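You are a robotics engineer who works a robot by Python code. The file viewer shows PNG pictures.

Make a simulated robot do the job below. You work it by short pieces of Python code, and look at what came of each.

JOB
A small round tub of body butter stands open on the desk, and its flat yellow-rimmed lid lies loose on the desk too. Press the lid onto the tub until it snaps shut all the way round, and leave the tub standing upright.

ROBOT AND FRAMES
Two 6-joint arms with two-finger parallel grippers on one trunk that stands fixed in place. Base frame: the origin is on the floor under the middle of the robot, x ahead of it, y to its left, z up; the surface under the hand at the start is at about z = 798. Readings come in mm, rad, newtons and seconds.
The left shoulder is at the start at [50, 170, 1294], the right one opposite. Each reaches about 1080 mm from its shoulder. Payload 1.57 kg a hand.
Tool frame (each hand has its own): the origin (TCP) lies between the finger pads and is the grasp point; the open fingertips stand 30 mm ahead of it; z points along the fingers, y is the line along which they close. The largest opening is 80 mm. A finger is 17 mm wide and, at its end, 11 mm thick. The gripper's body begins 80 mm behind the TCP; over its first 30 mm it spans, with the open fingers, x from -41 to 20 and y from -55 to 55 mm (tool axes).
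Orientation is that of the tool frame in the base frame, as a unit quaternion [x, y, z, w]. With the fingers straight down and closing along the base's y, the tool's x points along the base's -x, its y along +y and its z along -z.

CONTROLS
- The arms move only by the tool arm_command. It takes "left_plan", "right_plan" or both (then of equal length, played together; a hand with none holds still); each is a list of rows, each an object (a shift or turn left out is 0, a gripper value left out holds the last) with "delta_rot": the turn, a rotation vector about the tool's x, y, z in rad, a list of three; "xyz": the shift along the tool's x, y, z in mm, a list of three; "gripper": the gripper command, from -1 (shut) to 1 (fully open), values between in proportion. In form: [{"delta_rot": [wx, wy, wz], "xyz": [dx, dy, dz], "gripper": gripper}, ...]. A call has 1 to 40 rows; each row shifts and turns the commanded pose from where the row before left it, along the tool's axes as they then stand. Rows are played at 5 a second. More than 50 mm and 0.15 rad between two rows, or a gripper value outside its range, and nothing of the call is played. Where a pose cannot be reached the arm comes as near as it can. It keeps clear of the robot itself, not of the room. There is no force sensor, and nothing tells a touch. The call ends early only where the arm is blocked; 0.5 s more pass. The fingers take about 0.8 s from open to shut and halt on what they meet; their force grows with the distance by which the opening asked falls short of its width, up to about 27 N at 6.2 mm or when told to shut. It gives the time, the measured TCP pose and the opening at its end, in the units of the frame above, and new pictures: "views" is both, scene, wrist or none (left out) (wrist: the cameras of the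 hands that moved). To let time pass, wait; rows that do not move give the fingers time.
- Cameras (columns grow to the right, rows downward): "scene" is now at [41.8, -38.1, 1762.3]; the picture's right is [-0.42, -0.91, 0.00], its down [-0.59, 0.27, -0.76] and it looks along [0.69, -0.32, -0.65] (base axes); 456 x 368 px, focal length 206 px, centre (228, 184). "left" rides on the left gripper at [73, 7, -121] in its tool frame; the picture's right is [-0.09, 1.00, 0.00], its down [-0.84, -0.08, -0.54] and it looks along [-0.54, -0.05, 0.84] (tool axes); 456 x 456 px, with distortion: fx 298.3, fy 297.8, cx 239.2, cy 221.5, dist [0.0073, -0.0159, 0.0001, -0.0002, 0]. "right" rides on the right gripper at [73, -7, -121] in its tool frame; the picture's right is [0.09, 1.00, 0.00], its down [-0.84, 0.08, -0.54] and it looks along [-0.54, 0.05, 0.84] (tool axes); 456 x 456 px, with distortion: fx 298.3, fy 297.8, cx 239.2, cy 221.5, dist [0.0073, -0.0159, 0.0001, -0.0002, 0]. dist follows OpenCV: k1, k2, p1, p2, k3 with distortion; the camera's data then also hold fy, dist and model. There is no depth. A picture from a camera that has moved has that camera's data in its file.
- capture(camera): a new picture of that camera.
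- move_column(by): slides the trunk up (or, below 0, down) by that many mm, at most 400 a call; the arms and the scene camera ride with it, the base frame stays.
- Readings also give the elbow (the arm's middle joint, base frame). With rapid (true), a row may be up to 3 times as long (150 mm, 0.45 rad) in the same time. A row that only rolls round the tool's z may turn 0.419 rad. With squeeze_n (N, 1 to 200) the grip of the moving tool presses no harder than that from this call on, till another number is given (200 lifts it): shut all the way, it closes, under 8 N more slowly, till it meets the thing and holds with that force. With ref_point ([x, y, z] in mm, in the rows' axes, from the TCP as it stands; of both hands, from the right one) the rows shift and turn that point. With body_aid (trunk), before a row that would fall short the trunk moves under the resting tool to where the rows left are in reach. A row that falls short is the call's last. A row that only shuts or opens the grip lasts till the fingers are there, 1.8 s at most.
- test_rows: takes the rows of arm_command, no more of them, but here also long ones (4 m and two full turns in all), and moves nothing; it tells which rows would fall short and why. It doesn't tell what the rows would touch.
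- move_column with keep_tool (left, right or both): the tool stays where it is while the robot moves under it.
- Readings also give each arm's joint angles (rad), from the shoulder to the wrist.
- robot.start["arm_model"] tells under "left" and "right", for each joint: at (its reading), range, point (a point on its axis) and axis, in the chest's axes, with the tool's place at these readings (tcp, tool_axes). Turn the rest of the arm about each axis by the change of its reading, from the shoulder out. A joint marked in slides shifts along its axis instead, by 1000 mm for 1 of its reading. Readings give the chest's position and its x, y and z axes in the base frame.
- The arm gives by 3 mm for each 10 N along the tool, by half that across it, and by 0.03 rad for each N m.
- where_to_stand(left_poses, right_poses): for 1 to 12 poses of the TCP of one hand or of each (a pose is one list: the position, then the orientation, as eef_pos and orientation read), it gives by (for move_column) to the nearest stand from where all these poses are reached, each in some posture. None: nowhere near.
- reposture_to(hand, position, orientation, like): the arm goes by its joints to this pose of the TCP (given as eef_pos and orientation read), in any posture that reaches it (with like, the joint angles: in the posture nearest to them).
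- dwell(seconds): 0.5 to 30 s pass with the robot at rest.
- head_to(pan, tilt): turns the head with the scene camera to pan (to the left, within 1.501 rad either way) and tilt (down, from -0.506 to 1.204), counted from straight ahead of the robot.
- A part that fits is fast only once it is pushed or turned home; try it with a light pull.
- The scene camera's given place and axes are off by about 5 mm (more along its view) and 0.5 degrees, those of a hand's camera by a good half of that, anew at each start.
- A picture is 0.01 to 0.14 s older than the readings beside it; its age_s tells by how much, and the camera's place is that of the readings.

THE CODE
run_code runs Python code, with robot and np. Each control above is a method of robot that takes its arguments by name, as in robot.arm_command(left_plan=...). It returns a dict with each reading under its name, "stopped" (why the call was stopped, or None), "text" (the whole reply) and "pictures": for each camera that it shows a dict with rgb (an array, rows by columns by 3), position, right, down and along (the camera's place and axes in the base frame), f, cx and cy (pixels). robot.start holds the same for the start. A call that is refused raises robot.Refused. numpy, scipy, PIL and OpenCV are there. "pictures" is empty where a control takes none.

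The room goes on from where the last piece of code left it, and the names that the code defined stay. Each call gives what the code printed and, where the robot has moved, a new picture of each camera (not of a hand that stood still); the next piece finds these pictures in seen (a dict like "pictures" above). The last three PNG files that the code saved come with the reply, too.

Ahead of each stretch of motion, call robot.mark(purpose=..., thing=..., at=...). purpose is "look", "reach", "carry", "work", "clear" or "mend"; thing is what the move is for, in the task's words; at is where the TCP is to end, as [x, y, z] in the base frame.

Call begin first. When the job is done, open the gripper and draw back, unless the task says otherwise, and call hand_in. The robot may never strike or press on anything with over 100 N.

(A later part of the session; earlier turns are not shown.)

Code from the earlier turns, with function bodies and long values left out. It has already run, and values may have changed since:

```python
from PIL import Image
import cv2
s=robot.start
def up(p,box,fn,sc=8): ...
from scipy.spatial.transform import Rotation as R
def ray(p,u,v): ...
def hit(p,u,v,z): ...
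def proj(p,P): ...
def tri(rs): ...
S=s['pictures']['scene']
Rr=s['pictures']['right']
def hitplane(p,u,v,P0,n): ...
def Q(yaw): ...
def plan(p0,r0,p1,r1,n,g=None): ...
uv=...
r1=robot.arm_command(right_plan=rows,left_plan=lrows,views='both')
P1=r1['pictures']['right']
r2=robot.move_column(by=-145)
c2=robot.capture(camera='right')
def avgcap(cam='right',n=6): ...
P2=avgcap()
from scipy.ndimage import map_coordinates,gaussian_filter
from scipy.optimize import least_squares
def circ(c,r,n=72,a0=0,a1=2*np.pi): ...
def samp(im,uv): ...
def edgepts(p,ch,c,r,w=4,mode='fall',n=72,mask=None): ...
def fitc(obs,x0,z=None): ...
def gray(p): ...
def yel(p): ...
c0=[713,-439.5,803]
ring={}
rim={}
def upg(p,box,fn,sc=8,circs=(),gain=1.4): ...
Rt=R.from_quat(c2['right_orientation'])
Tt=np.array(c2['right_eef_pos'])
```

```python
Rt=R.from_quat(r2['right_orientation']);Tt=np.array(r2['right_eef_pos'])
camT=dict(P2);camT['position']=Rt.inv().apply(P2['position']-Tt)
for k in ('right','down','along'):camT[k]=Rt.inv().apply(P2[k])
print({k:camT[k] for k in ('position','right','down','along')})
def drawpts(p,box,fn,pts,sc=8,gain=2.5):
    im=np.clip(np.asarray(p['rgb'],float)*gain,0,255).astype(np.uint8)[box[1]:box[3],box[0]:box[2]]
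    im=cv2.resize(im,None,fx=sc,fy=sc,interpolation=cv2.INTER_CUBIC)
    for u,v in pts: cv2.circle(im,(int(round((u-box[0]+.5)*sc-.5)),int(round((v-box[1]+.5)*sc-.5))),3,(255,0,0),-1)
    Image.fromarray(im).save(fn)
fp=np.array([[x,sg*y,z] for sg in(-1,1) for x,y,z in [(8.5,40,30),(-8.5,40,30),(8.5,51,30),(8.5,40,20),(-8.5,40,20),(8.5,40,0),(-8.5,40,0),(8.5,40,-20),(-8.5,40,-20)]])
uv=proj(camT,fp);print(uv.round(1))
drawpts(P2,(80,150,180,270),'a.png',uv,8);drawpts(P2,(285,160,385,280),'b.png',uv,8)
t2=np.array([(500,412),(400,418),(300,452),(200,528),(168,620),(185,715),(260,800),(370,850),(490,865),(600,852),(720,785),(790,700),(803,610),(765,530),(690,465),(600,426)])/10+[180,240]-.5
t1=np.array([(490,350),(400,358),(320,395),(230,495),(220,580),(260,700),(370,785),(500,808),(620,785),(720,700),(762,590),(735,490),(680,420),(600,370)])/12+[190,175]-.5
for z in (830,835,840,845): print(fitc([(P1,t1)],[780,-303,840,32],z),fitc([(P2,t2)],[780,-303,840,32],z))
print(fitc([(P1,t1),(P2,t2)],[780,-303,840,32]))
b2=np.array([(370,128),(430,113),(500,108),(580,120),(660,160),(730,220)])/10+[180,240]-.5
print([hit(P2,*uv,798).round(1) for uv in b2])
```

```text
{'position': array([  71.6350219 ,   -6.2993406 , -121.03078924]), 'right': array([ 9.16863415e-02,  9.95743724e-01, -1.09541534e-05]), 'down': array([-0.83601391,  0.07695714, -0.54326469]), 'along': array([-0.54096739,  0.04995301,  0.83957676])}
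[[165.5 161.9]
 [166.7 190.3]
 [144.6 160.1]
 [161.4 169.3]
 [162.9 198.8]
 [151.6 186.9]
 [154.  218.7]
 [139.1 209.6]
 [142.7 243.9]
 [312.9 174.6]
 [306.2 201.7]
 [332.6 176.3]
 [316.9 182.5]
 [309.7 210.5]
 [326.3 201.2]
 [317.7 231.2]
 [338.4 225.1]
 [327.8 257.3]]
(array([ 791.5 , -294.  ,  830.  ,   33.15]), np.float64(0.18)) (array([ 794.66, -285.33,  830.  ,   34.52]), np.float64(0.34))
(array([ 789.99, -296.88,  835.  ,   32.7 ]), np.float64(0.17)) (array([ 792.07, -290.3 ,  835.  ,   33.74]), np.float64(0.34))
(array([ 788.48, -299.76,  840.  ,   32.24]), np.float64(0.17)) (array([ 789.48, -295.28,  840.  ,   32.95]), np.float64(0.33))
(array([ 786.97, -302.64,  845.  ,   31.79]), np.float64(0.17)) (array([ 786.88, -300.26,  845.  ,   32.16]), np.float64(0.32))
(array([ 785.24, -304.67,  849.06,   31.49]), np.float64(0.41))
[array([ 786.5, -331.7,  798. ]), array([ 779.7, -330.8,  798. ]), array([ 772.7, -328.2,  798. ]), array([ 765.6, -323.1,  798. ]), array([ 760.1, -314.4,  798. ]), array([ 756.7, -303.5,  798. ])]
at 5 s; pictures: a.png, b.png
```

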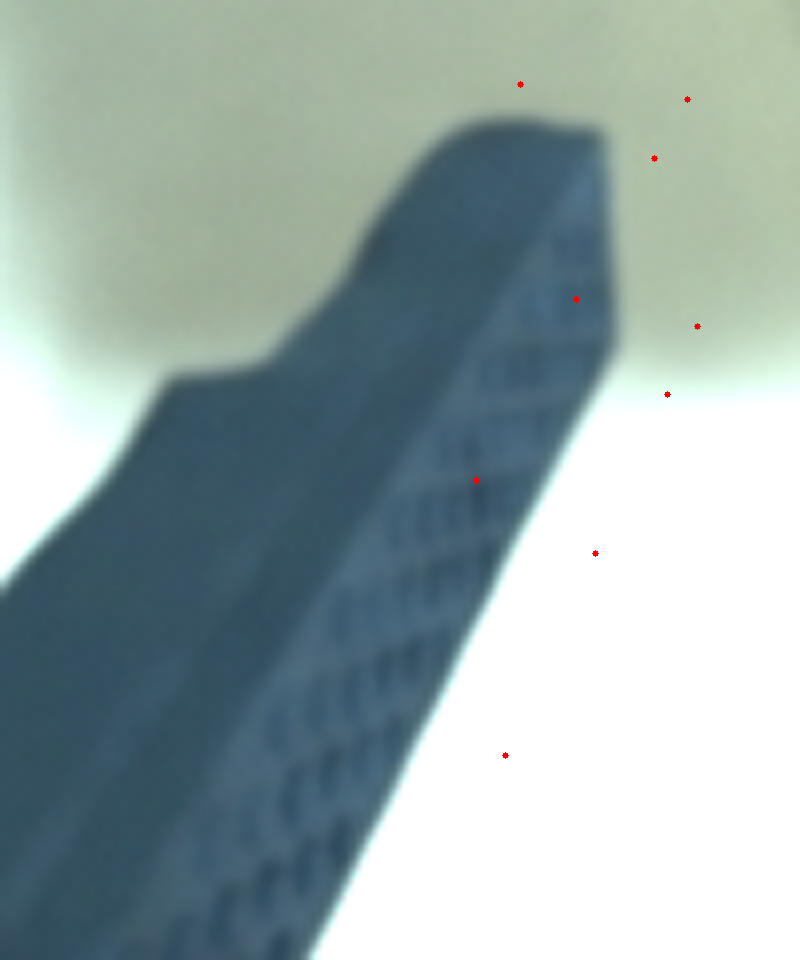

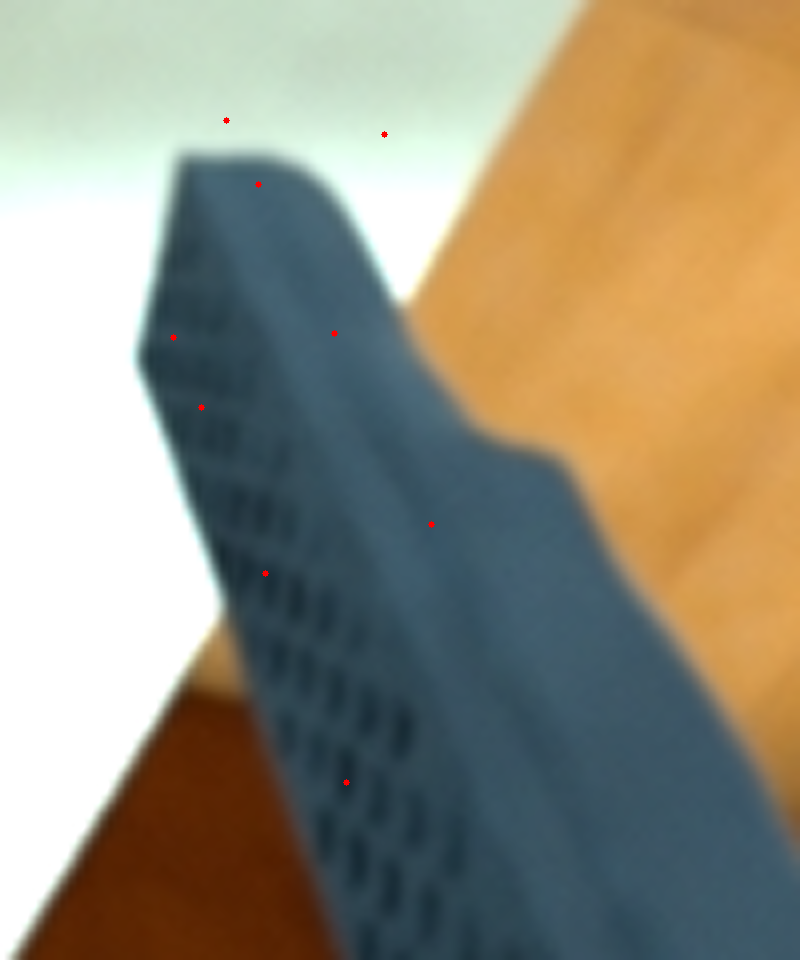

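```python
LA=avgcap('left')
upg(LA,(120,150,220,230),'a.png',8,gain=1.8);upg(LA,(290,150,390,230),'b.png',8,gain=1.8)
im=np.vstack([np.clip(P2['rgb'][320:420]*4,0,255),np.clip(LA['rgb'][320:420]*2,0,255)]).astype(np.uint8)
Image.fromarray(cv2.resize(im,None,fx=4,fy=4,interpolation=cv2.INTER_CUBIC)).save('c.png')
for nm,p,rr in (('R',Rr,s),('P1',P1,r1),('P2',P2,r2)):
    Rt=R.from_quat(rr['right_orientation']);print(nm,p['position'],Rt.inv().apply(p['position']-np.array(rr['right_eef_pos'])).round(2),Rt.inv().apply(p['along']).round(4),Rt.inv().apply(p['right']).round(4))
```

```text
R [ 445.8 -568.8 1193.2] [  73.16   -5.44 -121.54] [-0.5363  0.0515  0.8425] [ 0.0917  0.9958 -0.0024]
P1 [ 681.5 -503.8 1194.2] [  71.79   -7.53 -121.04] [-0.5401  0.0494  0.8402] [9.240e-02 9.957e-01 9.000e-04]
P2 [ 680.8 -503.9 1049.6] [  71.64   -6.3  -121.03] [-0.541   0.05    0.8396] [ 0.0917  0.9957 -0.    ]
at 5 s; pictures: a.png, b.png, c.png
```

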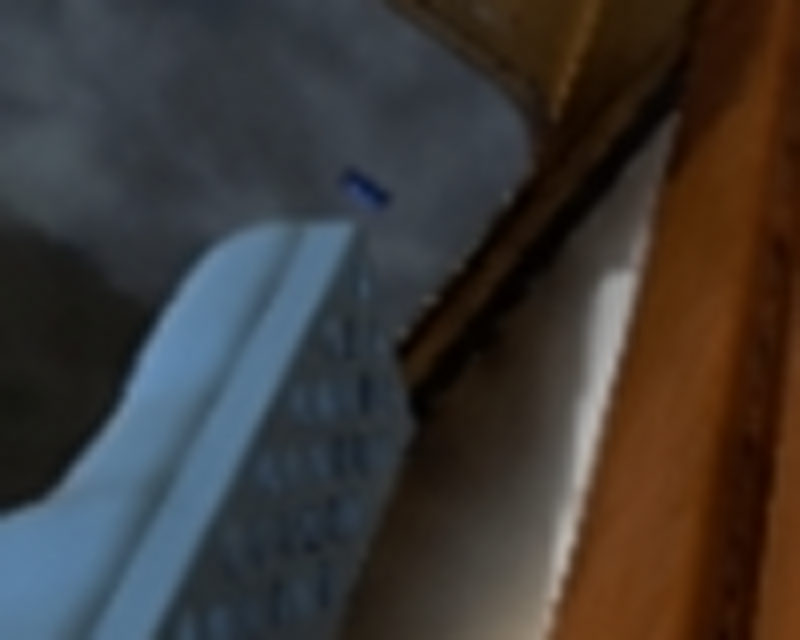

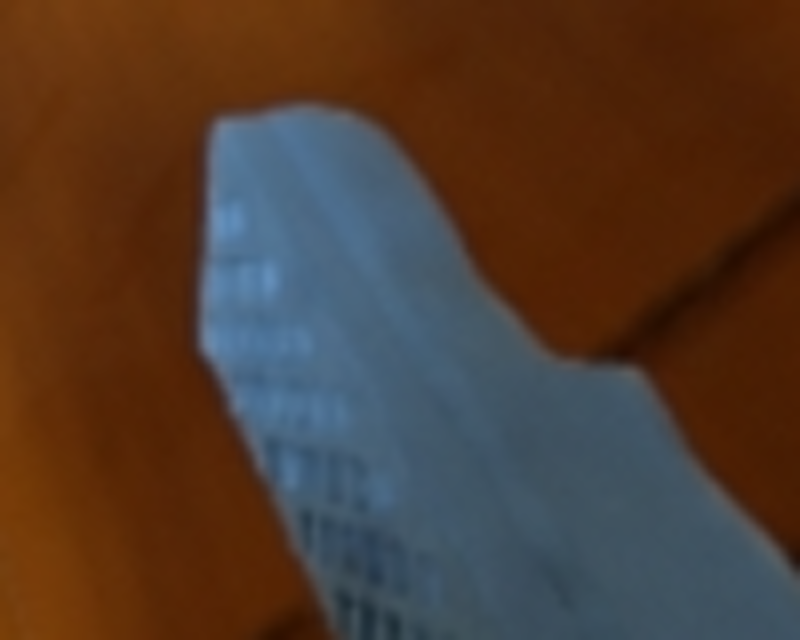

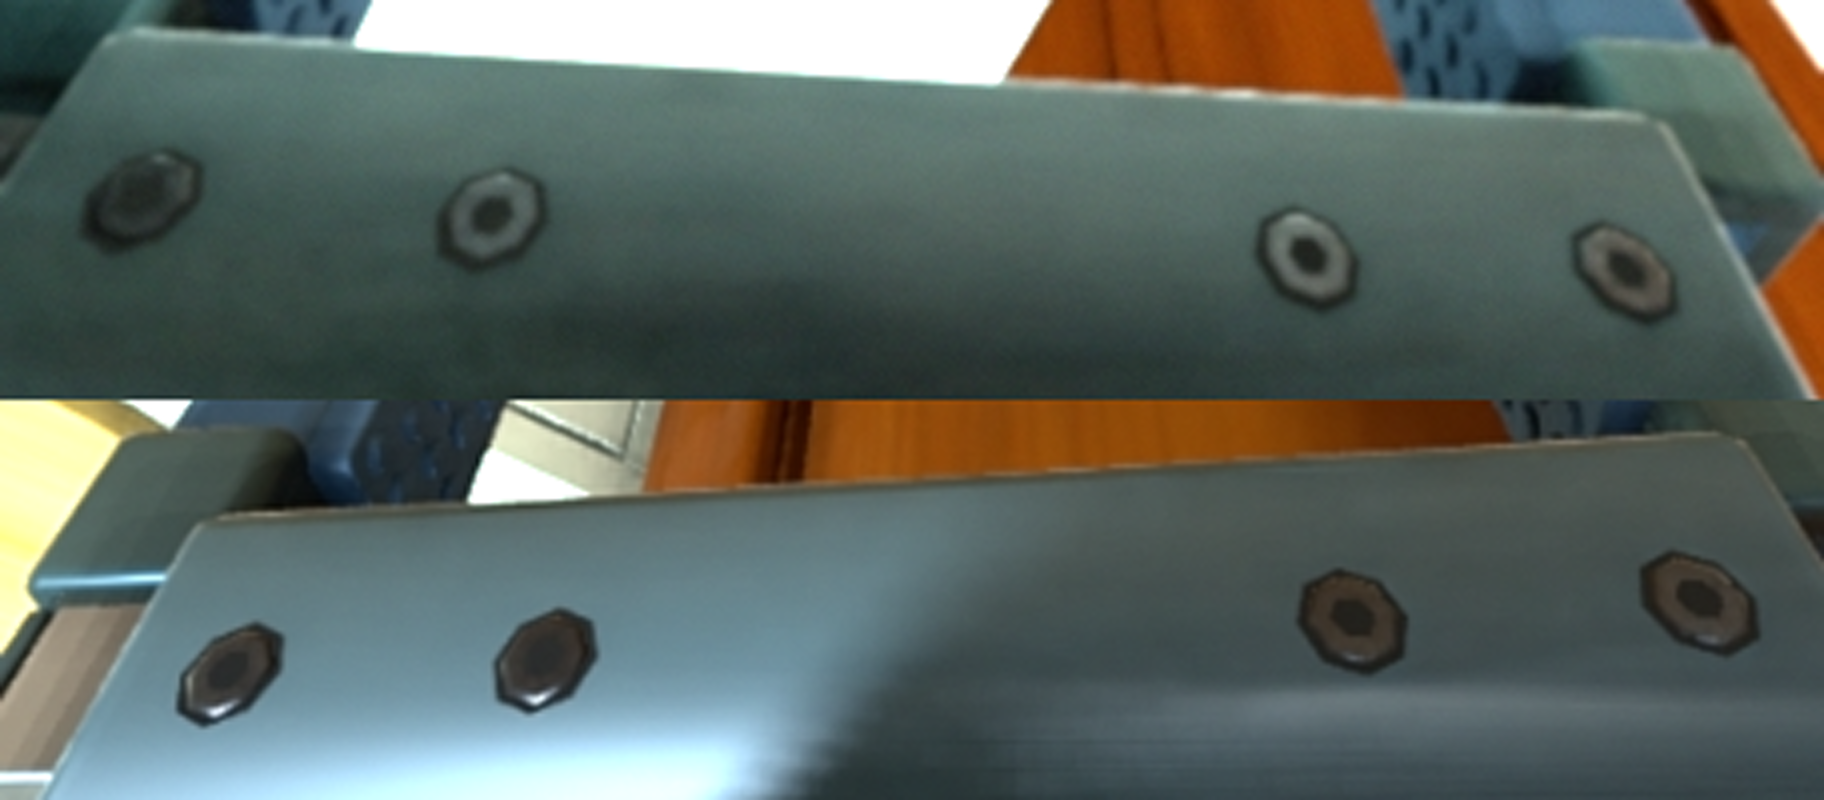

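```python
def nomR(sg):
    al=np.array([-0.5398,0.0497*sg,0.8403]);rt=np.array([0.0917*sg,0.9958,0]);al/=np.linalg.norm(al);rt-=al*(al@rt);rt/=np.linalg.norm(rt)
    return R.from_matrix(np.stack([rt,np.cross(al,rt),al],1))
NP={1:np.array([72.6,-6.7,-121.1]),-1:np.array([72.6,6.7,-121.1])}
def mk(pos,rot,rgb=None):
    M=rot.as_matrix();return dict(position=np.array(pos),right=M[:,0],down=M[:,1],along=M[:,2],f=298.3,fy=297.8,cx=239.2,cy=221.5,dist=P2['dist'],rgb=rgb)
def toolpose(p,rr):
    Rc=R.from_matrix(np.stack([p['right'],p['down'],p['along']],1))
    Rt1=Rc*nomR(1).inv();Rt=R.from_quat([Rt1.as_quat(),R.from_quat(rr['right_orientation']).as_quat()]).mean()
    T=(p['position']-Rt1.apply(NP[1])+np.array(rr['right_eef_pos']))/2
    return T,Rt
def camat(T,Rt,m,rgb=None,sg=1):
    return mk(T+Rt.apply(NP[sg]+m[:3]),Rt*R.from_rotvec(m[3:6])*nomR(sg),rgb)
tipsR=np.array([(154.9,165.8),(156.8,193.9),(307,178.9),(301.8,203.9)])
tipsL=np.array([(120+360/8-.5,150+220/8-.5),(120+416/8-.5,150+420/8-.5),(290+212/8-.5,150+120/8-.5),(290+199/8-.5,150+343/8-.5)])
scR=np.array([(142,199),(492,218),(1307,258),(1625,272)])/4+[0,320]-.5
scL=np.array([(230,674),(545,660),(1352,621),(1699,603)])/4+[0,220]-.5
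def und(uv):
    K=np.array([[298.3,0,239.2],[0,297.8,221.5],[0,0,1]]);x=cv2.undistortPoints(np.array(uv,float).reshape(-1,1,2),K,np.array(P2['dist']))[:,0]
    return np.c_[x,np.ones(len(x))]
def hits(c,n,z):
    D=n@np.stack([c['right'],c['down'],c['along']]);return c['position']+D*((z-c['position'][2])/D[:,2])[:,None]
# desk edge points
def deskedge(p,rows_,guess):
    a=np.asarray(p['rgb'],float);ch=gaussian_filter(a[...,2]+a[...,1],0.7);o=[]
    for v in rows_:
        u0=guess(v);us=np.arange(u0-6,u0+6,.1);pr=samp(ch,np.c_[us,np.full(len(us),v)]);o.append((us[np.gradient(gaussian_filter(pr,3)).argmin()],v))
    return np.array(o)
edge={'R':deskedge(Rr,range(5,140,15),lambda v:240+v*0.69),'P1':deskedge(P1,range(5,330,25),lambda v:379-v*0.49),'P2':deskedge(P2,list(range(10,170,20))+list(range(260,335,15)),lambda v:454-v*0.6)}
V={'R':toolpose(Rr,s),'P1':toolpose(P1,r1),'P2':toolpose(P2,r2)}
for k in V:print(k,V[k][0].round(2),(Q(0).inv()*V[k][1]).as_rotvec().round(4))
obs={'ring':{k:und(ring[k][1]) for k in V},'tub':{'P1':und(t1),'P2':und(t2)},'edge':{k:und(edge[k]) for k in V}}
def BA(V,obs,x0=None,pr=True):
    ks=list(V)
    def unpack(x):
        d=dict(mR=x[0:6],mL=x[6:12],fg=x[12:15],sc=x[15:20],ring=x[20:24],tub=x[24:28],edge=x[28:31]);d['dv']={k:x[31+6*i:37+6*i] for i,k in enumerate(ks)};return d
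    def cams(d): return {k:camat(V[k][0]+d['dv'][k][:3],R.from_rotvec(d['dv'][k][3:])*V[k][1],d['mR']) for k in ks}
    def f(x):
        d=unpack(x);r=[]
        for m in (d['mR'],d['mL']): r+=[m[:3]/2.5,m[3:]/0.005]
        g,w,zt=d['fg'];r+=[[(g-40)/1,(w-8.5)/1,(zt-30)/0.7]]
        xs,y1,y2,z1,z2=d['sc']
        for sg,m,tp,sp,dg in ((1,d['mR'],tipsR,scR,-.15),(-1,d['mL'],tipsL,scL,.15)):
            c=camat(np.zeros(3),R.identity(),m,sg=sg);gg=g+dg*0
            r+=[((proj(c,[[w,-gg,zt],[-w,-gg,zt],[w,gg,zt],[-w,gg,zt]])-tp)/0.8).ravel()]
            r+=[((proj(c,[[xs,-y2,z2],[xs,-y1,z1],[xs,y1,z1],[xs,y2,z2]])-sp)/0.4).ravel()]
        C=cams(d)
        for k in ks:r+=[d['dv'][k][:3]/0.5,d['dv'][k][3:]/0.001]
        for nm,sig in (('ring',0.1),('tub',0.35)):
            c=d[nm]
            for k,n in obs[nm].items():
                H=hits(C[k],n,c[2]);r+=[(np.hypot(H[:,0]-c[0],H[:,1]-c[1])-c[3])/sig/np.sqrt(max(1,len(n)/16))]
        a,b,ze=d['edge']
        for k,n in obs['edge'].items():
            H=hits(C[k],n,ze);r+=[((H[:,0]-700)*np.cos(a)+(H[:,1]+300)*np.sin(a)-b)/0.7]
        r+=[[(ze-797.5)/1.5]]
        return np.concatenate([np.ravel(q) for q in r])
    x0=np.r_[np.zeros(12),40,8.5,30,20,20,36,-85,-85,713,-439,803,24.5,786,-303,846,32,-0.79,0,798,np.zeros(6*len(ks))]
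    res=least_squares(f,x0,loss='soft_l1',x_scale='jac');d=unpack(res.x)
    sd=unpack(np.sqrt(np.diag(np.linalg.pinv(res.jac.T@res.jac))))
    if pr:
        print('cost',res.cost,len(res.fun))
        for k in d:
            if k!='dv':print(k,d[k].round(4),'+-',sd[k].round(3))
        for k in ks:print(k,d['dv'][k].round(4))
    return d,cams(d)
np.set_printoptions(suppress=True,linewidth=160)
d,C=BA(V,obs)
for k in C:
    print(k,fitc([(C[k],rim[k][1])],c0+[35],d['ring'][2]))
```

```text
R [ 518.67 -562.85 1071.87] [ 0.001   0.0001 -0.    ]
P1 [ 710.89 -437.95 1072.87] [-0.0018  0.0059 -1.0449]
P2 [ 710.8  -438.4   928.31] [-0.0025  0.0057 -1.0428]
cost 47.86848590287259 317
mR [-1.2755  4.2931  0.0523 -0.001   0.0124  0.0026] +- [0.904 0.266 1.421 0.001 0.003 0.002]
mL [-0.7384 -1.1699  0.4818  0.0004  0.0016 -0.0033] +- [0.906 0.569 1.438 0.002 0.004 0.003]
fg [41.0113  8.1161 29.589 ] +- [0.44  0.236 0.836]
sc [ 18.2889  18.5113  33.7557 -90.4087 -90.4146] +- [3.426 1.186 2.159 2.326 2.325]
ring [ 707.6526 -437.5687  798.3897   24.8368] +- [0.787 0.827 1.834 0.129]
tub [ 781.5938 -301.4034  843.2573   31.7204] +- [1.133 1.393 1.889 0.217]
edge [ -0.7919  -8.4589 791.4193] +- [0.003 0.977 1.994]
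R [ 0.4244 -0.2707 -1.4364 -0.0009  0.0005  0.0002]
P1 [ 0.0523  1.3944  1.956   0.0005  0.0002 -0.0008]
P2 [-0.5691 -0.2628  0.1568 -0.      0.0001  0.0001]
R (array([ 705.57, -437.06,  798.39,   36.53]), np.float64(0.19))
P1 (array([ 707.56, -437.72,  798.39,   36.22]), np.float64(0.19))
P2 (array([ 707.73, -437.95,  798.39,   36.36]), np.float64(0.18))
at 5 s; pictures: none, as the robot has not moved
```

```python
r3=robot.move_column(by=-78)
print(r3['text'])
P3=avgcap()
upg(P3,(130,80,340,260),'a.png',5,gain=1.6)
```

```text
clock: 6.8
left_eef_pos: [731.7, 170.4, 850.0]
left_orientation: [-0.001, 1.0, 0.001, 0.0]
left_opening: 80.3
left_joint angles: [0.0, 0.0, 0.15, 0.129, -0.002, -1.569, 0.002]
left_elbow: [628.7, 169.0, 1074.0]
right_eef_pos: [709.8, -438.3, 848.5]
right_orientation: [-0.499, 0.867, 0.001, -0.002]
right_opening: 79.7
right_joint angles: [0.386, 0.0, 0.19, 0.122, -0.002, -1.574, -1.429]
right_elbow: [614.8, -400.2, 1068.0]
trunk travel left (down, up): [-576.0, 394.0]
chest position: [1.7, -1.0, 1071.4]
chest axes: [[1.0, 0.0, -0.0015], [0.0, 1.0, 0.0004], [0.0015, -0.0004, 1.0]]
head pan, tilt: [-0.436, 0.702]
at 7 s; pictures: scene, right, left, a.png
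```

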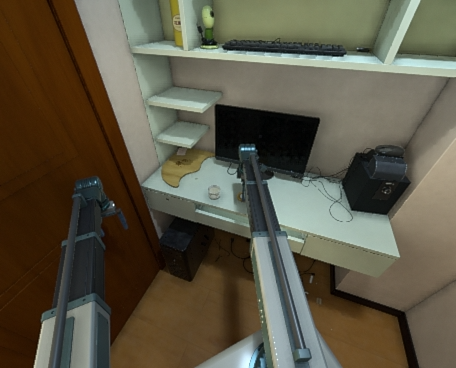

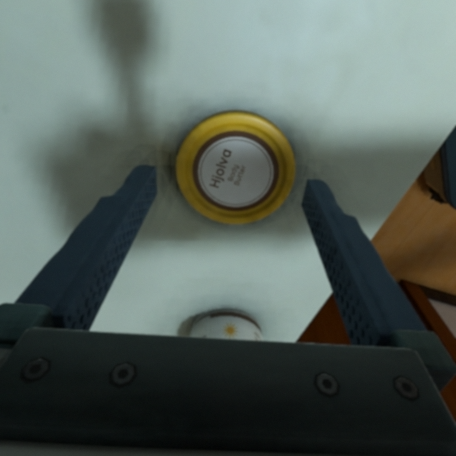

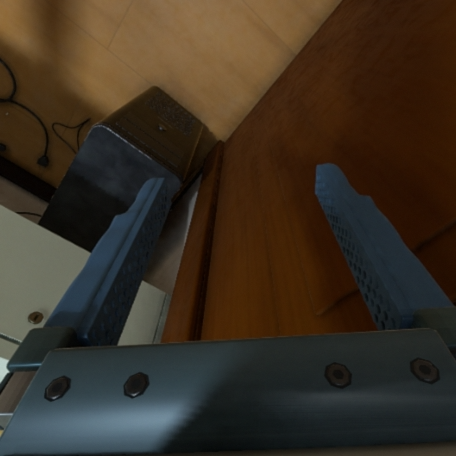

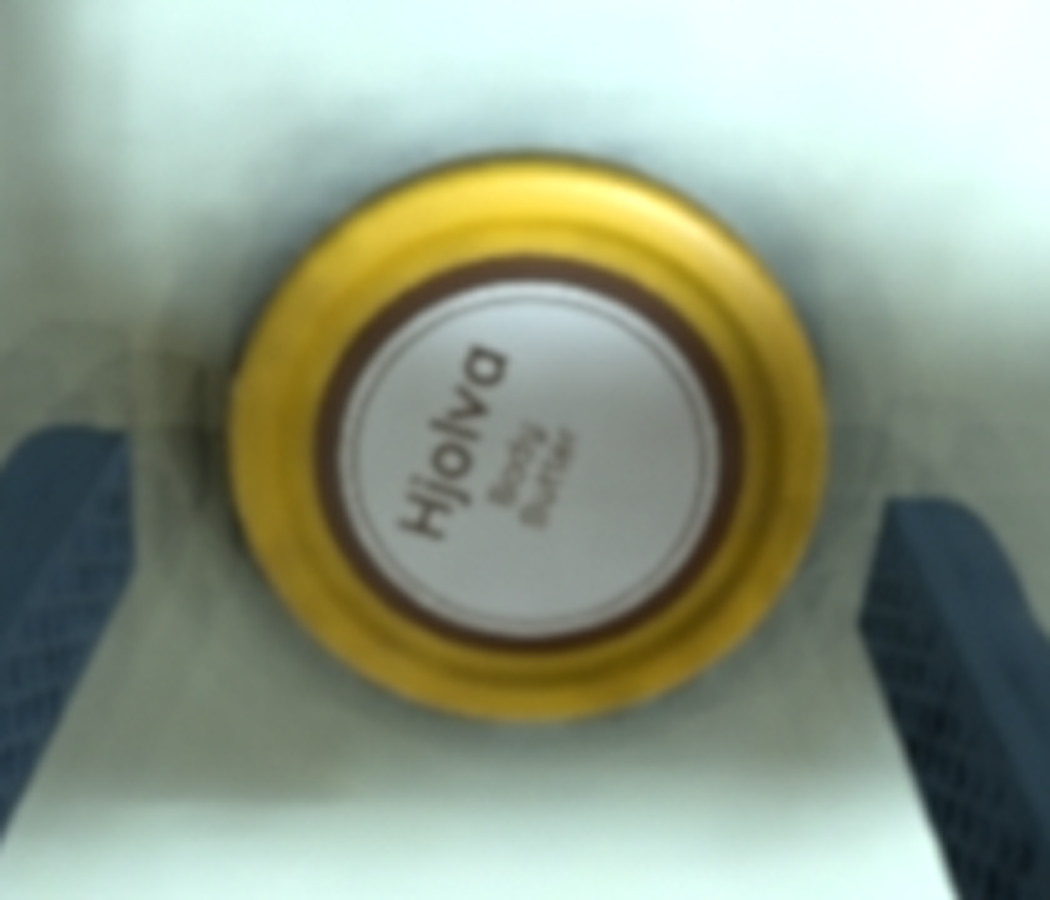

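```python
V['P3']=toolpose(P3,r3)
print(V['P3'][0],P3['position'])
Tm=np.mean([V['P1'][0],V['P2'][0]+[0,0,145],V['P3'][0]+[0,0,223]],0);Rm=R.from_quat([V[k][1].as_quat() for k in('P1','P2','P3')]).mean()
print(Tm,(Q(60).inv()*Rm).as_rotvec())
pics=dict(R=Rr,P1=P1,P2=P2,P3=P3)
def lin(p): return gaussian_filter((np.asarray(p['rgb'],float)[...,2]/255)**1.0,0.4)
white={}
for k,p in pics.items():
    m=(lambda uv:uv[0]<305+(uv[1]-215)*0.36) if k=='R' else None
    cc=hit(p,*{'R':(302.5,233.8),'P1':(236.7,99.2),'P2':(236.5,133),'P3':(235.3,171)}[k],803)
    white[k]=edgepts(p,lin(p),cc,22.5,3,'fall',mask=m)
    if k=='P3': rim[k]=(p,edgepts(p,yel(p),cc,35,4,'fall'))
edge['P3']=deskedge(P3,list(range(135,230,15))+[305,315,325,335],lambda v:450-(v-132)*0.735)
dz={'P1':0,'P2':-145,'P3':-223}
def BA2(useR=True,deskprior=100):
    def unpack(x): return dict(mR=x[0:6],mL=x[6:12],fg=x[12:15],sc=x[15:20],ring=x[20:24],tub=x[24:28],edge=x[28:31],dR=x[31:37],dP=x[37:43],bias=x[43:44],dz=x[44:47])
    def cams(d):
        C={k:camat(Tm+[0,0,dz[k]+d['dz'][i]]+d['dP'][:3],R.from_rotvec(d['dP'][3:])*Rm,d['mR'],pics[k]['rgb']) for i,k in enumerate(dz)}
        if useR:C['R']=camat(V['R'][0]+d['dR'][:3],R.from_rotvec(d['dR'][3:])*V['R'][1],d['mR'],Rr['rgb'])
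        return C
    ob={'ring':{k:und(white[k]) for k in white},'tub':obs['tub'],'edge':{k:und(edge[k]) for k in edge}}
    def f(x):
        d=unpack(x);r=[]
        for m in (d['mR'],d['mL']): r+=[m[:3]/2.5,m[3:]/0.005]
        g,w,zt=d['fg'];r+=[[(g-40)/1,(w-8.5)/1,(zt-30)/0.7]]
        xs,y1,y2,z1,z2=d['sc']
        for sg,m,tp,sp in ((1,d['mR'],tipsR,scR),(-1,d['mL'],tipsL,scL)):
            c=camat(np.zeros(3),R.identity(),m,sg=sg)
            r+=[((proj(c,[[w,-g,zt],[-w,-g,zt],[w,g,zt],[-w,g,zt]])-tp)/0.8).ravel()]
            r+=[((proj(c,[[xs,-y2,z2],[xs,-y1,z1],[xs,y1,z1],[xs,y2,z2]])-sp)/0.4).ravel()]
        C=cams(d)
        r+=[d['dR'][:3]/0.7,d['dR'][3:]/0.001,d['dP'][:3]/0.5,d['dP'][3:]/0.0007,d['bias']/0.2,d['dz']/0.15]
        for nm,sig in (('ring',0.15),('tub',0.35)):
            c=d[nm]
            for k,n in ob[nm].items():
                if k not in C:continue
                px=np.linalg.norm(C[k]['position']-c[:3])/298
                H=hits(C[k],n,c[2]);r+=[(np.hypot(H[:,0]-c[0],H[:,1]-c[1])-c[3]-(d['bias']*px if nm=='ring' else 0))/px/sig/np.sqrt(max(1,len(n)/16))]
        a,b,ze=d['edge']
        for k,n in ob['edge'].items():
            if k not in C:continue
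            H=hits(C[k],n,ze);r+=[((H[:,0]-700)*np.cos(a)+(H[:,1]+300)*np.sin(a)-b)/0.8]
        r+=[[(ze-797.5)/deskprior]]
        return np.concatenate([np.ravel(q) for q in r])
    x0=np.r_[np.zeros(12),40,8.5,30,20,20,36,-85,-85,709,-439,803,22.5,786,-303,846,32,-0.79,0,798,np.zeros(16)]
    res=least_squares(f,x0,loss='soft_l1',x_scale='jac');d=unpack(res.x)
    sd=unpack(np.sqrt(np.diag(np.linalg.pinv(res.jac.T@res.jac))))
    print('cost',res.cost,len(res.fun))
    for k in d:print(k,d[k].round(4),'+-',sd[k].round(3))
    return d,cams(d)
for uR in (False,True):
    d,C=BA2(uR)
    print('rim',fitc([(C[k],rim[k][1]) for k in ('P2','P3')],c0+[35]))
```

```text
[ 710.45174121 -437.55048124  848.95897619] [ 681.1 -503.1  970.6]
[ 710.71574676 -437.96903303 1072.71594583] [-0.00457664  0.0031956   0.00315998]
cost 53.898069820993236 347
mR [ 0.3745  4.2088  0.7176 -0.0009  0.0021  0.0014] +- [0.91  0.233 1.683 0.001 0.002 0.002]
mL [ 0.8328 -1.1284  1.0568  0.0005 -0.0068 -0.0032] +- [0.942 0.561 1.691 0.002 0.003 0.003]
fg [41.1067  8.1911 29.8673] +- [0.512 0.241 0.707]
sc [ 19.3463  18.6067  33.929  -90.1331 -90.1394] +- [3.325 1.169 2.128 2.304 2.303]
ring [ 707.7701 -438.8088  807.6096   22.0881] +- [0.711 1.072 2.214 0.273]
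tub [ 780.7261 -303.3035  847.2879   31.4568] +- [0.845 1.188 1.888 0.146]
edge [ -0.7851  -5.475  798.4627] +- [0.003 0.849 1.96 ]
dR [ 0.  0.  0. -0. -0. -0.] +- [0.7   0.7   0.7   0.001 0.001 0.001]
dP [-0.     -0.     -0.     -0.0001 -0.0003  0.    ] +- [0.5   0.5   0.5   0.001 0.001 0.001]
bias [0.3491] +- [0.165]
dz [ 0.0005 -0.0019  0.0014] +- [0.149 0.14  0.146]
rim (array([ 707.73, -439.14,  807.68,   34.99]), np.float64(0.21))
cost 84.22566759471468 408
mR [ 0.0528  4.232   1.6384 -0.0011  0.0009  0.0016] +- [0.81  0.218 1.628 0.001 0.001 0.002]
mL [ 0.4951 -1.1641  1.9529  0.0005 -0.0076 -0.0032] +- [0.836 0.553 1.653 0.002 0.003 0.003]
fg [40.853   8.1395 29.7605] +- [0.468 0.235 0.74 ]
sc [ 19.3285  18.4884  33.7134 -89.47   -89.476 ] +- [3.285 1.146 2.087 2.303 2.302]
ring [ 707.9668 -438.0231  806.0079   22.3324] +- [0.689 0.829 1.887 0.195]
tub [ 781.0473 -302.619   846.2689   31.4891] +- [0.8   1.045 1.858 0.139]
edge [ -0.7879  -7.0658 795.1361] +- [0.003 0.786 1.831]
dR [ 0.2405 -0.1881  0.3271  0.0001 -0.0013  0.0024] +- [0.669 0.642 0.75  0.001 0.002 0.003]
dP [-0.1193  0.0943 -0.1586 -0.0005 -0.0001 -0.0008] +- [0.493 0.482 0.52  0.001 0.001 0.001]
bias [0.102] +- [0.116]
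dz [-0.0156  0.026  -0.024 ] +- [0.149 0.137 0.144]
rim (array([ 707.9 , -438.42,  806.27,   35.07]), np.float64(0.21))
at 7 s; pictures: none, as the robot has not moved
```

```python
d,C=BA2(False); mR=d['mR'].copy(); mR=(mR+np.array([0.0528,4.232,1.6384,-0.0011,0.0009,0.0016]))/2
robot.mark(purpose="reach",thing="lid",at=[707.8,-438.6,829])
r4=robot.arm_command(right_plan=[{'xyz':[2.0,2.2,0],'delta_rot':[0.004,-0.003,0]}])
print(r4['right_eef_pos'],r4['right_orientation'],r4['right_joint angles'])
r5=robot.move_column(by=-20.7)
print(r5['text'])
P4=avgcap()
upg(P4,(130,100,340,280),'a.png',5,gain=1.6)
```

```text
cost 53.898069820993236 347
mR [ 0.3745  4.2088  0.7176 -0.0009  0.0021  0.0014] +- [0.91  0.233 1.683 0.001 0.002 0.002]
mL [ 0.8328 -1.1284  1.0568  0.0005 -0.0068 -0.0032] +- [0.942 0.561 1.691 0.002 0.003 0.003]
fg [41.1067  8.1911 29.8673] +- [0.512 0.241 0.707]
sc [ 19.3463  18.6067  33.929  -90.1331 -90.1394] +- [3.325 1.169 2.128 2.304 2.303]
ring [ 707.7701 -438.8088  807.6096   22.0881] +- [0.711 1.072 2.214 0.273]
tub [ 780.7261 -303.3035  847.2879   31.4568] +- [0.845 1.188 1.888 0.146]
edge [ -0.7851  -5.475  798.4627] +- [0.003 0.849 1.96 ]
dR [ 0.  0.  0. -0. -0. -0.] +- [0.7   0.7   0.7   0.001 0.001 0.001]
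dP [-0.     -0.     -0.     -0.0001 -0.0003  0.    ] +- [0.5   0.5   0.5   0.001 0.001 0.001]
bias [0.3491] +- [0.165]
dz [ 0.0005 -0.0019  0.0014] +- [0.149 0.14  0.146]
[707.5, -438.6, 850.1] [-0.498, 0.867, -0.002, 0.0] [0.387, 0.0, 0.188, 0.12, -0.002, -1.566, -1.431]
clock: 8.5
left_eef_pos: [730.8, 169.5, 828.2]
left_orientation: [-0.001, 1.0, 0.001, 0.0]
left_opening: 80.3
left_joint angles: [0.0, 0.0, 0.15, 0.129, -0.002, -1.569, 0.002]
left_elbow: [630.5, 171.5, 1052.2]
right_eef_pos: [707.4, -438.7, 828.6]
right_orientation: [-0.498, 0.867, -0.002, 0.0]
right_opening: 79.7
right_joint angles: [0.387, 0.0, 0.188, 0.12, -0.002, -1.566, -1.431]
right_elbow: [612.1, -399.6, 1049.1]
trunk travel left (down, up): [-556.0, 414.0]
chest position: [1.9, -1.9, 1049.6]
chest axes: [[1.0, 0.0, -0.0016], [0.0, 1.0, 0.0004], [0.0016, -0.0004, 1.0]]
head pan, tilt: [-0.436, 0.702]
at 9 s; pictures: scene, right, left, a.png
```

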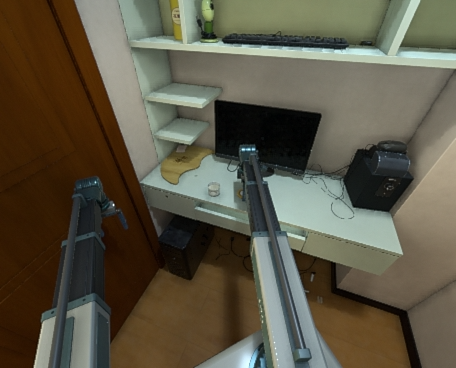

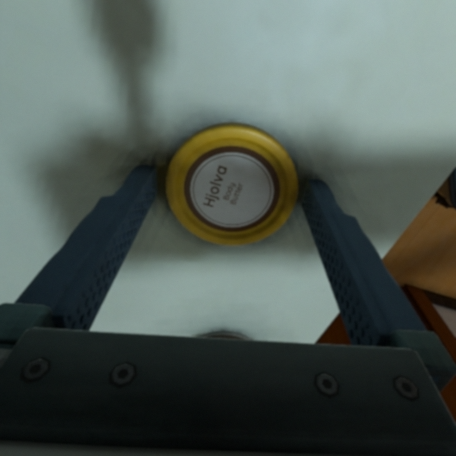

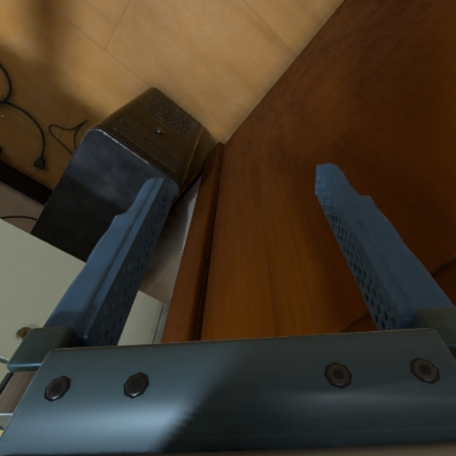

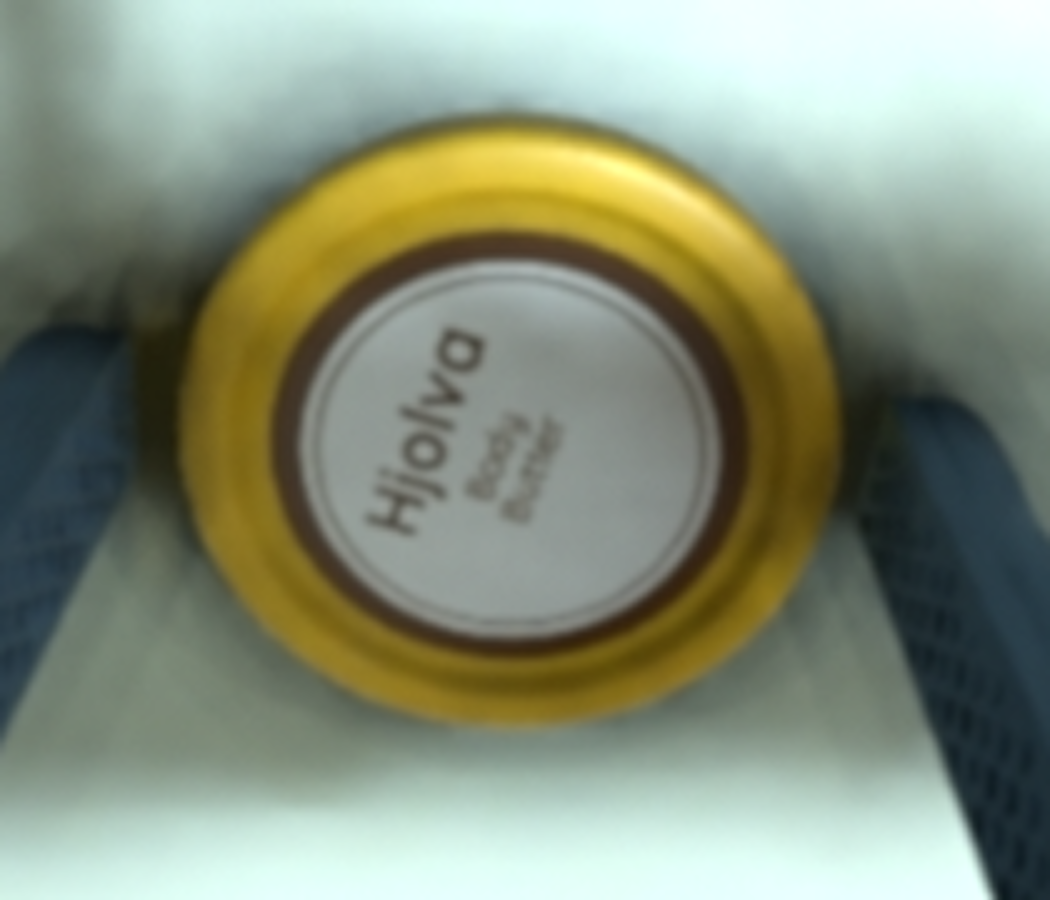

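```python
def lidfit(p,T,Rt,z,uv=(231.5,189)):
    c=camat(np.array(T,float),Rt,mR,p['rgb']);cc=hit(c,*uv,z)
    w=edgepts(c,lin(c),cc,22.2,3,'fall');w=edgepts(c,lin(c),fitc([(c,w)],list(cc)+[22],z)[0][:3],22.2,2,'fall')
    ro=edgepts(c,yel(c),cc,35,4,'fall')
    return fitc([(c,w)],list(cc)+[22],z),fitc([(c,ro)],list(cc)+[35],z),w
T4,R4=toolpose(P4,r5);print(T4);T4[2]=829.0
print(lidfit(P4,T4,R4,807)[:2])
r6=robot.arm_command(right_plan=[{'gripper':-1}],squeeze_n=18)
print(r6['text'])
P5=avgcap()
print(lidfit(P5,T4,R4,807)[:2])
upg(P5,(130,100,340,280),'a.png',5,gain=1.6)
```

```text
[ 707.06646766 -438.8337721   828.36740211]
((array([ 706.92, -438.83,  807.  ,   22.32]), np.float64(0.03)), (array([ 706.87, -439.37,  807.  ,   35.23]), np.float64(0.16)))
clock: 9.7
left_eef_pos: [730.9, 169.4, 828.3]
left_orientation: [-0.001, 1.0, 0.001, 0.0]
left_opening: 80.3
left_joint angles: [0.0, 0.0, 0.15, 0.129, -0.002, -1.571, 0.002]
left_elbow: [630.5, 171.5, 1052.2]
right_eef_pos: [707.3, -439.1, 828.7]
right_orientation: [-0.498, 0.867, 0.0, 0.001]
right_opening: 70.7
right_joint angles: [0.389, 0.0, 0.188, 0.12, 0.002, -1.569, -1.433]
right_elbow: [613.3, -401.7, 1050.6]
right joints allow a turn about the tool's z of: [4.363, -1.571]
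trunk travel left (down, up): [-556.0, 414.0]
chest position: [1.9, -1.9, 1049.7]
chest axes: [[1.0, 0.0, -0.0016], [0.0, 1.0, 0.0004], [0.0016, -0.0004, 1.0]]
head pan, tilt: [-0.436, 0.702]
((array([ 707.57, -438.8 ,  807.  ,   22.3 ]), np.float64(0.02)), (array([ 707.35, -439.3 ,  807.  ,   35.16]), np.float64(0.17)))
at 10 s; pictures: scene, right, a.png
```

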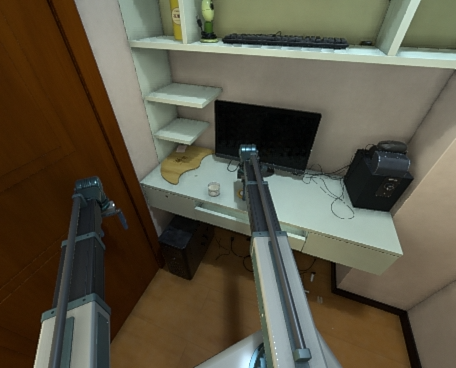

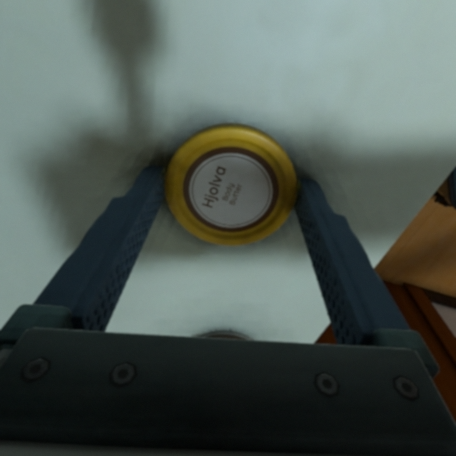

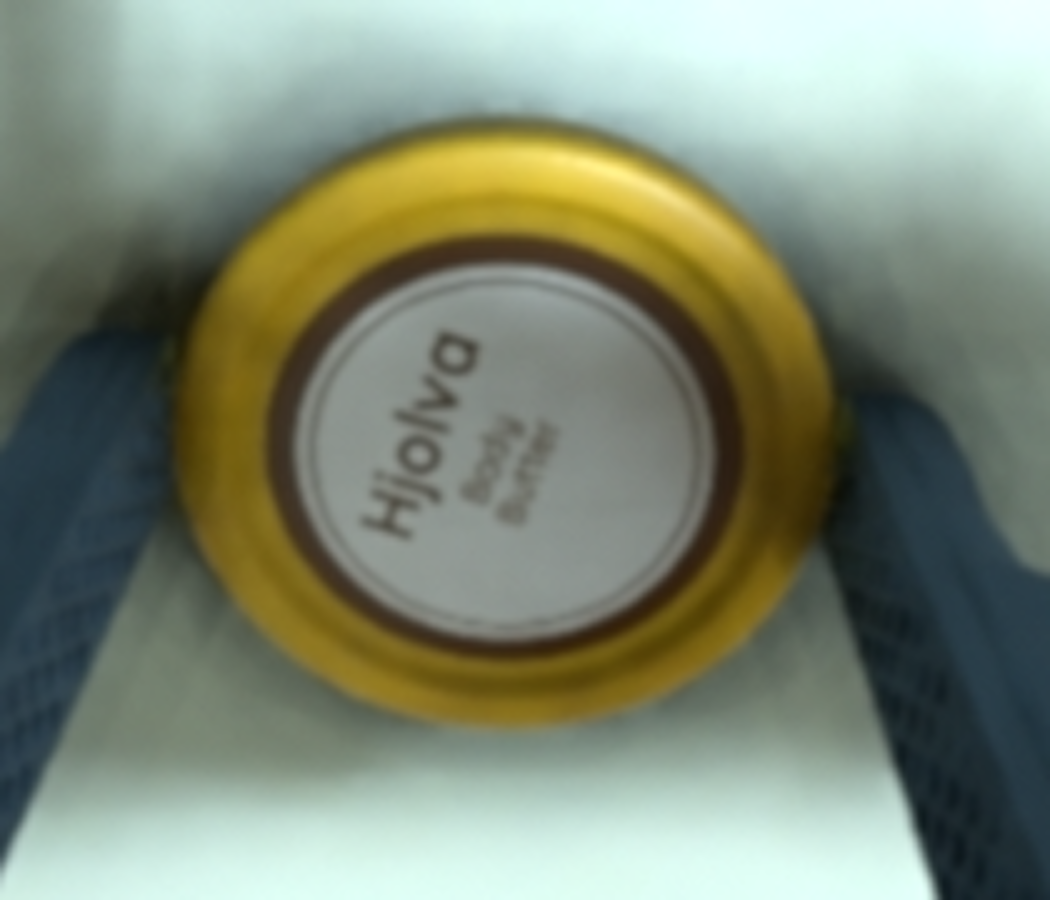

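```python
robot.mark(purpose="carry",thing="lid",at=[781,-303,877])
r7=robot.move_column(by=85)
print(r7['right_eef_pos'],r7['right_orientation'],r7['right_opening'],r7['right_joint angles'])
P6=avgcap()
T6,R6=toolpose(P6,r7);print(T6)
print(lidfit(P6,T4,R4,807)[:2])
upg(P6,(130,100,340,340),'a.png',4,gain=1.6)
```

```text
[708.2, -438.4, 912.9] [-0.498, 0.867, 0.0, 0.001] 70.7 [0.389, 0.0, 0.188, 0.12, 0.002, -1.569, -1.431]
[ 708.16960429 -438.56629841  913.66017967]
((array([ 707.56, -438.81,  807.  ,   22.3 ]), np.float64(0.01)), (array([ 707.21, -439.45,  807.  ,   34.57]), np.float64(0.22)))
at 11 s; pictures: scene, right, left, a.png
```

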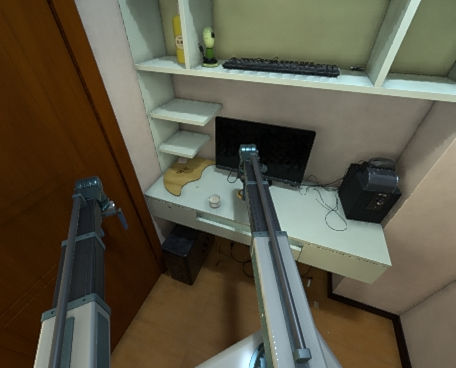

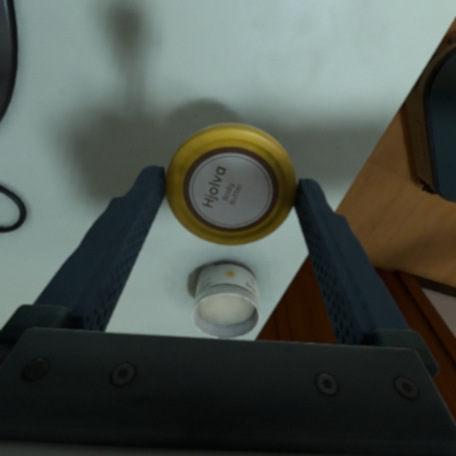

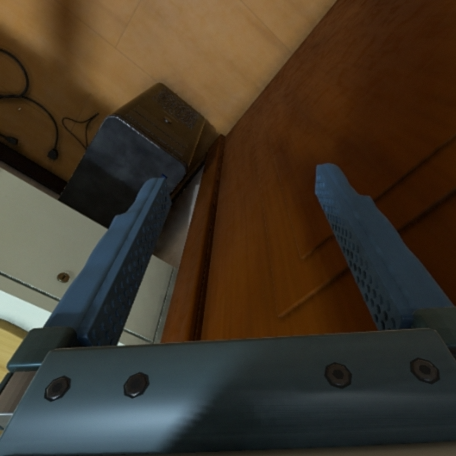

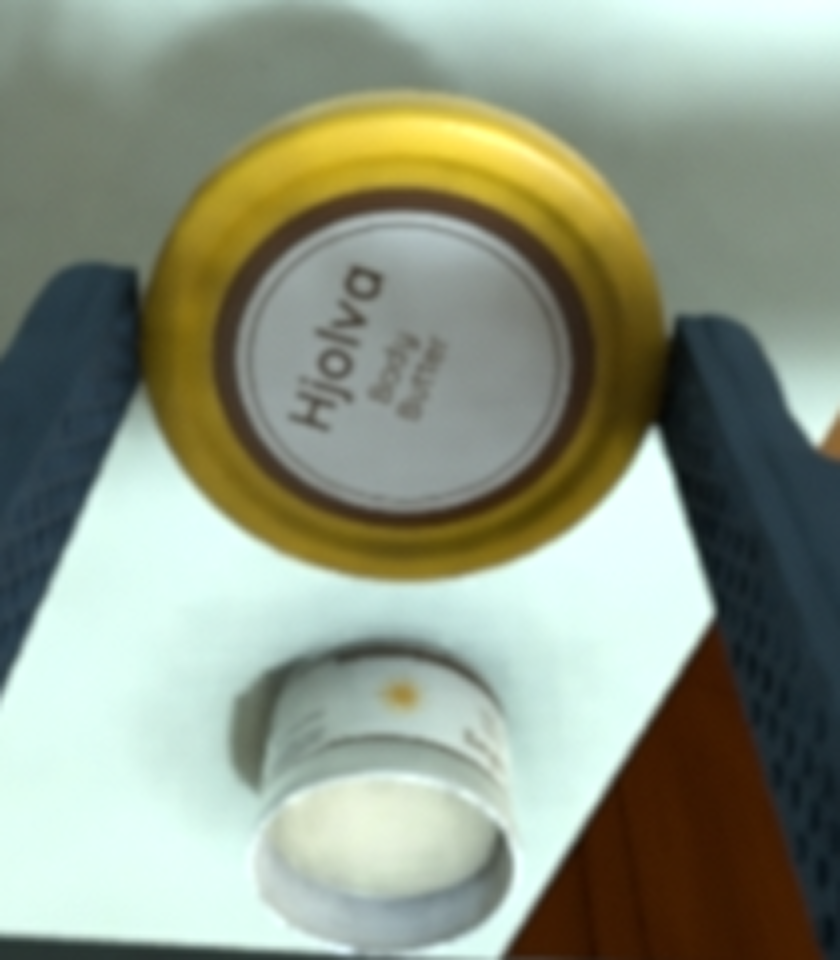

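```python
T6=np.array([707.6,-438.7,914.0])
c6=camat(T6,R6,mR,P6['rgb'])
w=edgepts(c6,gray(c6),[781,-303,847],31.5,3,'max',mask=lambda uv:uv[1]<334)
print(len(w),fitc([(c6,w)],[781,-303,847,31.5],847))
upg(c6,(180,250,280,345),'a.png',9,circs=[([781,-303,847],31.5,(255,0,0)),([781,-303,798],30,(0,0,255))])
rows=plan(T6,Q(60),[780.4,-303,914],Q(60),7)
print(robot.test_rows(right_plan=rows)['text'])
r8=robot.arm_command(right_plan=rows)
print(r8['text'])
P7=avgcap()
T7,R7=toolpose(P7,r8);print(T7)
c7=camat(T7,R7,mR,P7['rgb'])
upg(c7,(150,60,320,260),'b.png',5,circs=[([781,-303,847],31.5,(255,0,0)),([781,-303,798],30,(0,0,255))])
```

```text
38 (array([ 781.27, -300.52,  847.  ,   32.33]), np.float64(0.24))
every row is in reach
clock: 12.6
left_eef_pos: [730.6, 170.5, 914.8]
left_orientation: [-0.001, 1.0, 0.001, 0.0]
left_opening: 80.3
left_joint angles: [0.0, 0.0, 0.15, 0.129, -0.002, -1.569, 0.002]
left_elbow: [631.9, 167.6, 1136.7]
right_eef_pos: [743.7, -366.6, 914.5]
right_orientation: [-0.498, 0.867, 0.0, 0.001]
right_opening: 70.7
right_joint angles: [0.278, 0.0, 0.194, 0.127, 0.002, -1.569, -1.319]
right_elbow: [647.6, -340.5, 1135.3]
right hand out of reach, approached as far as the arm can: row 4 (row 4: the arm can't take that pose from this posture; short by 9.0 mm and 0.0 rad)
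right joints allow a turn about the tool's z of: [4.189, -1.571]
trunk travel left (down, up): [-641.0, 329.0]
chest position: [1.2, 0.1, 1136.0]
chest axes: [[1.0, 0.0, -0.0017], [0.0, 1.0, 0.0003], [0.0017, -0.0003, 1.0]]
head pan, tilt: [-0.436, 0.702]
[ 744.68027285 -366.19366737  914.09303825]
at 13 s; pictures: scene, right, a.png, b.png
```

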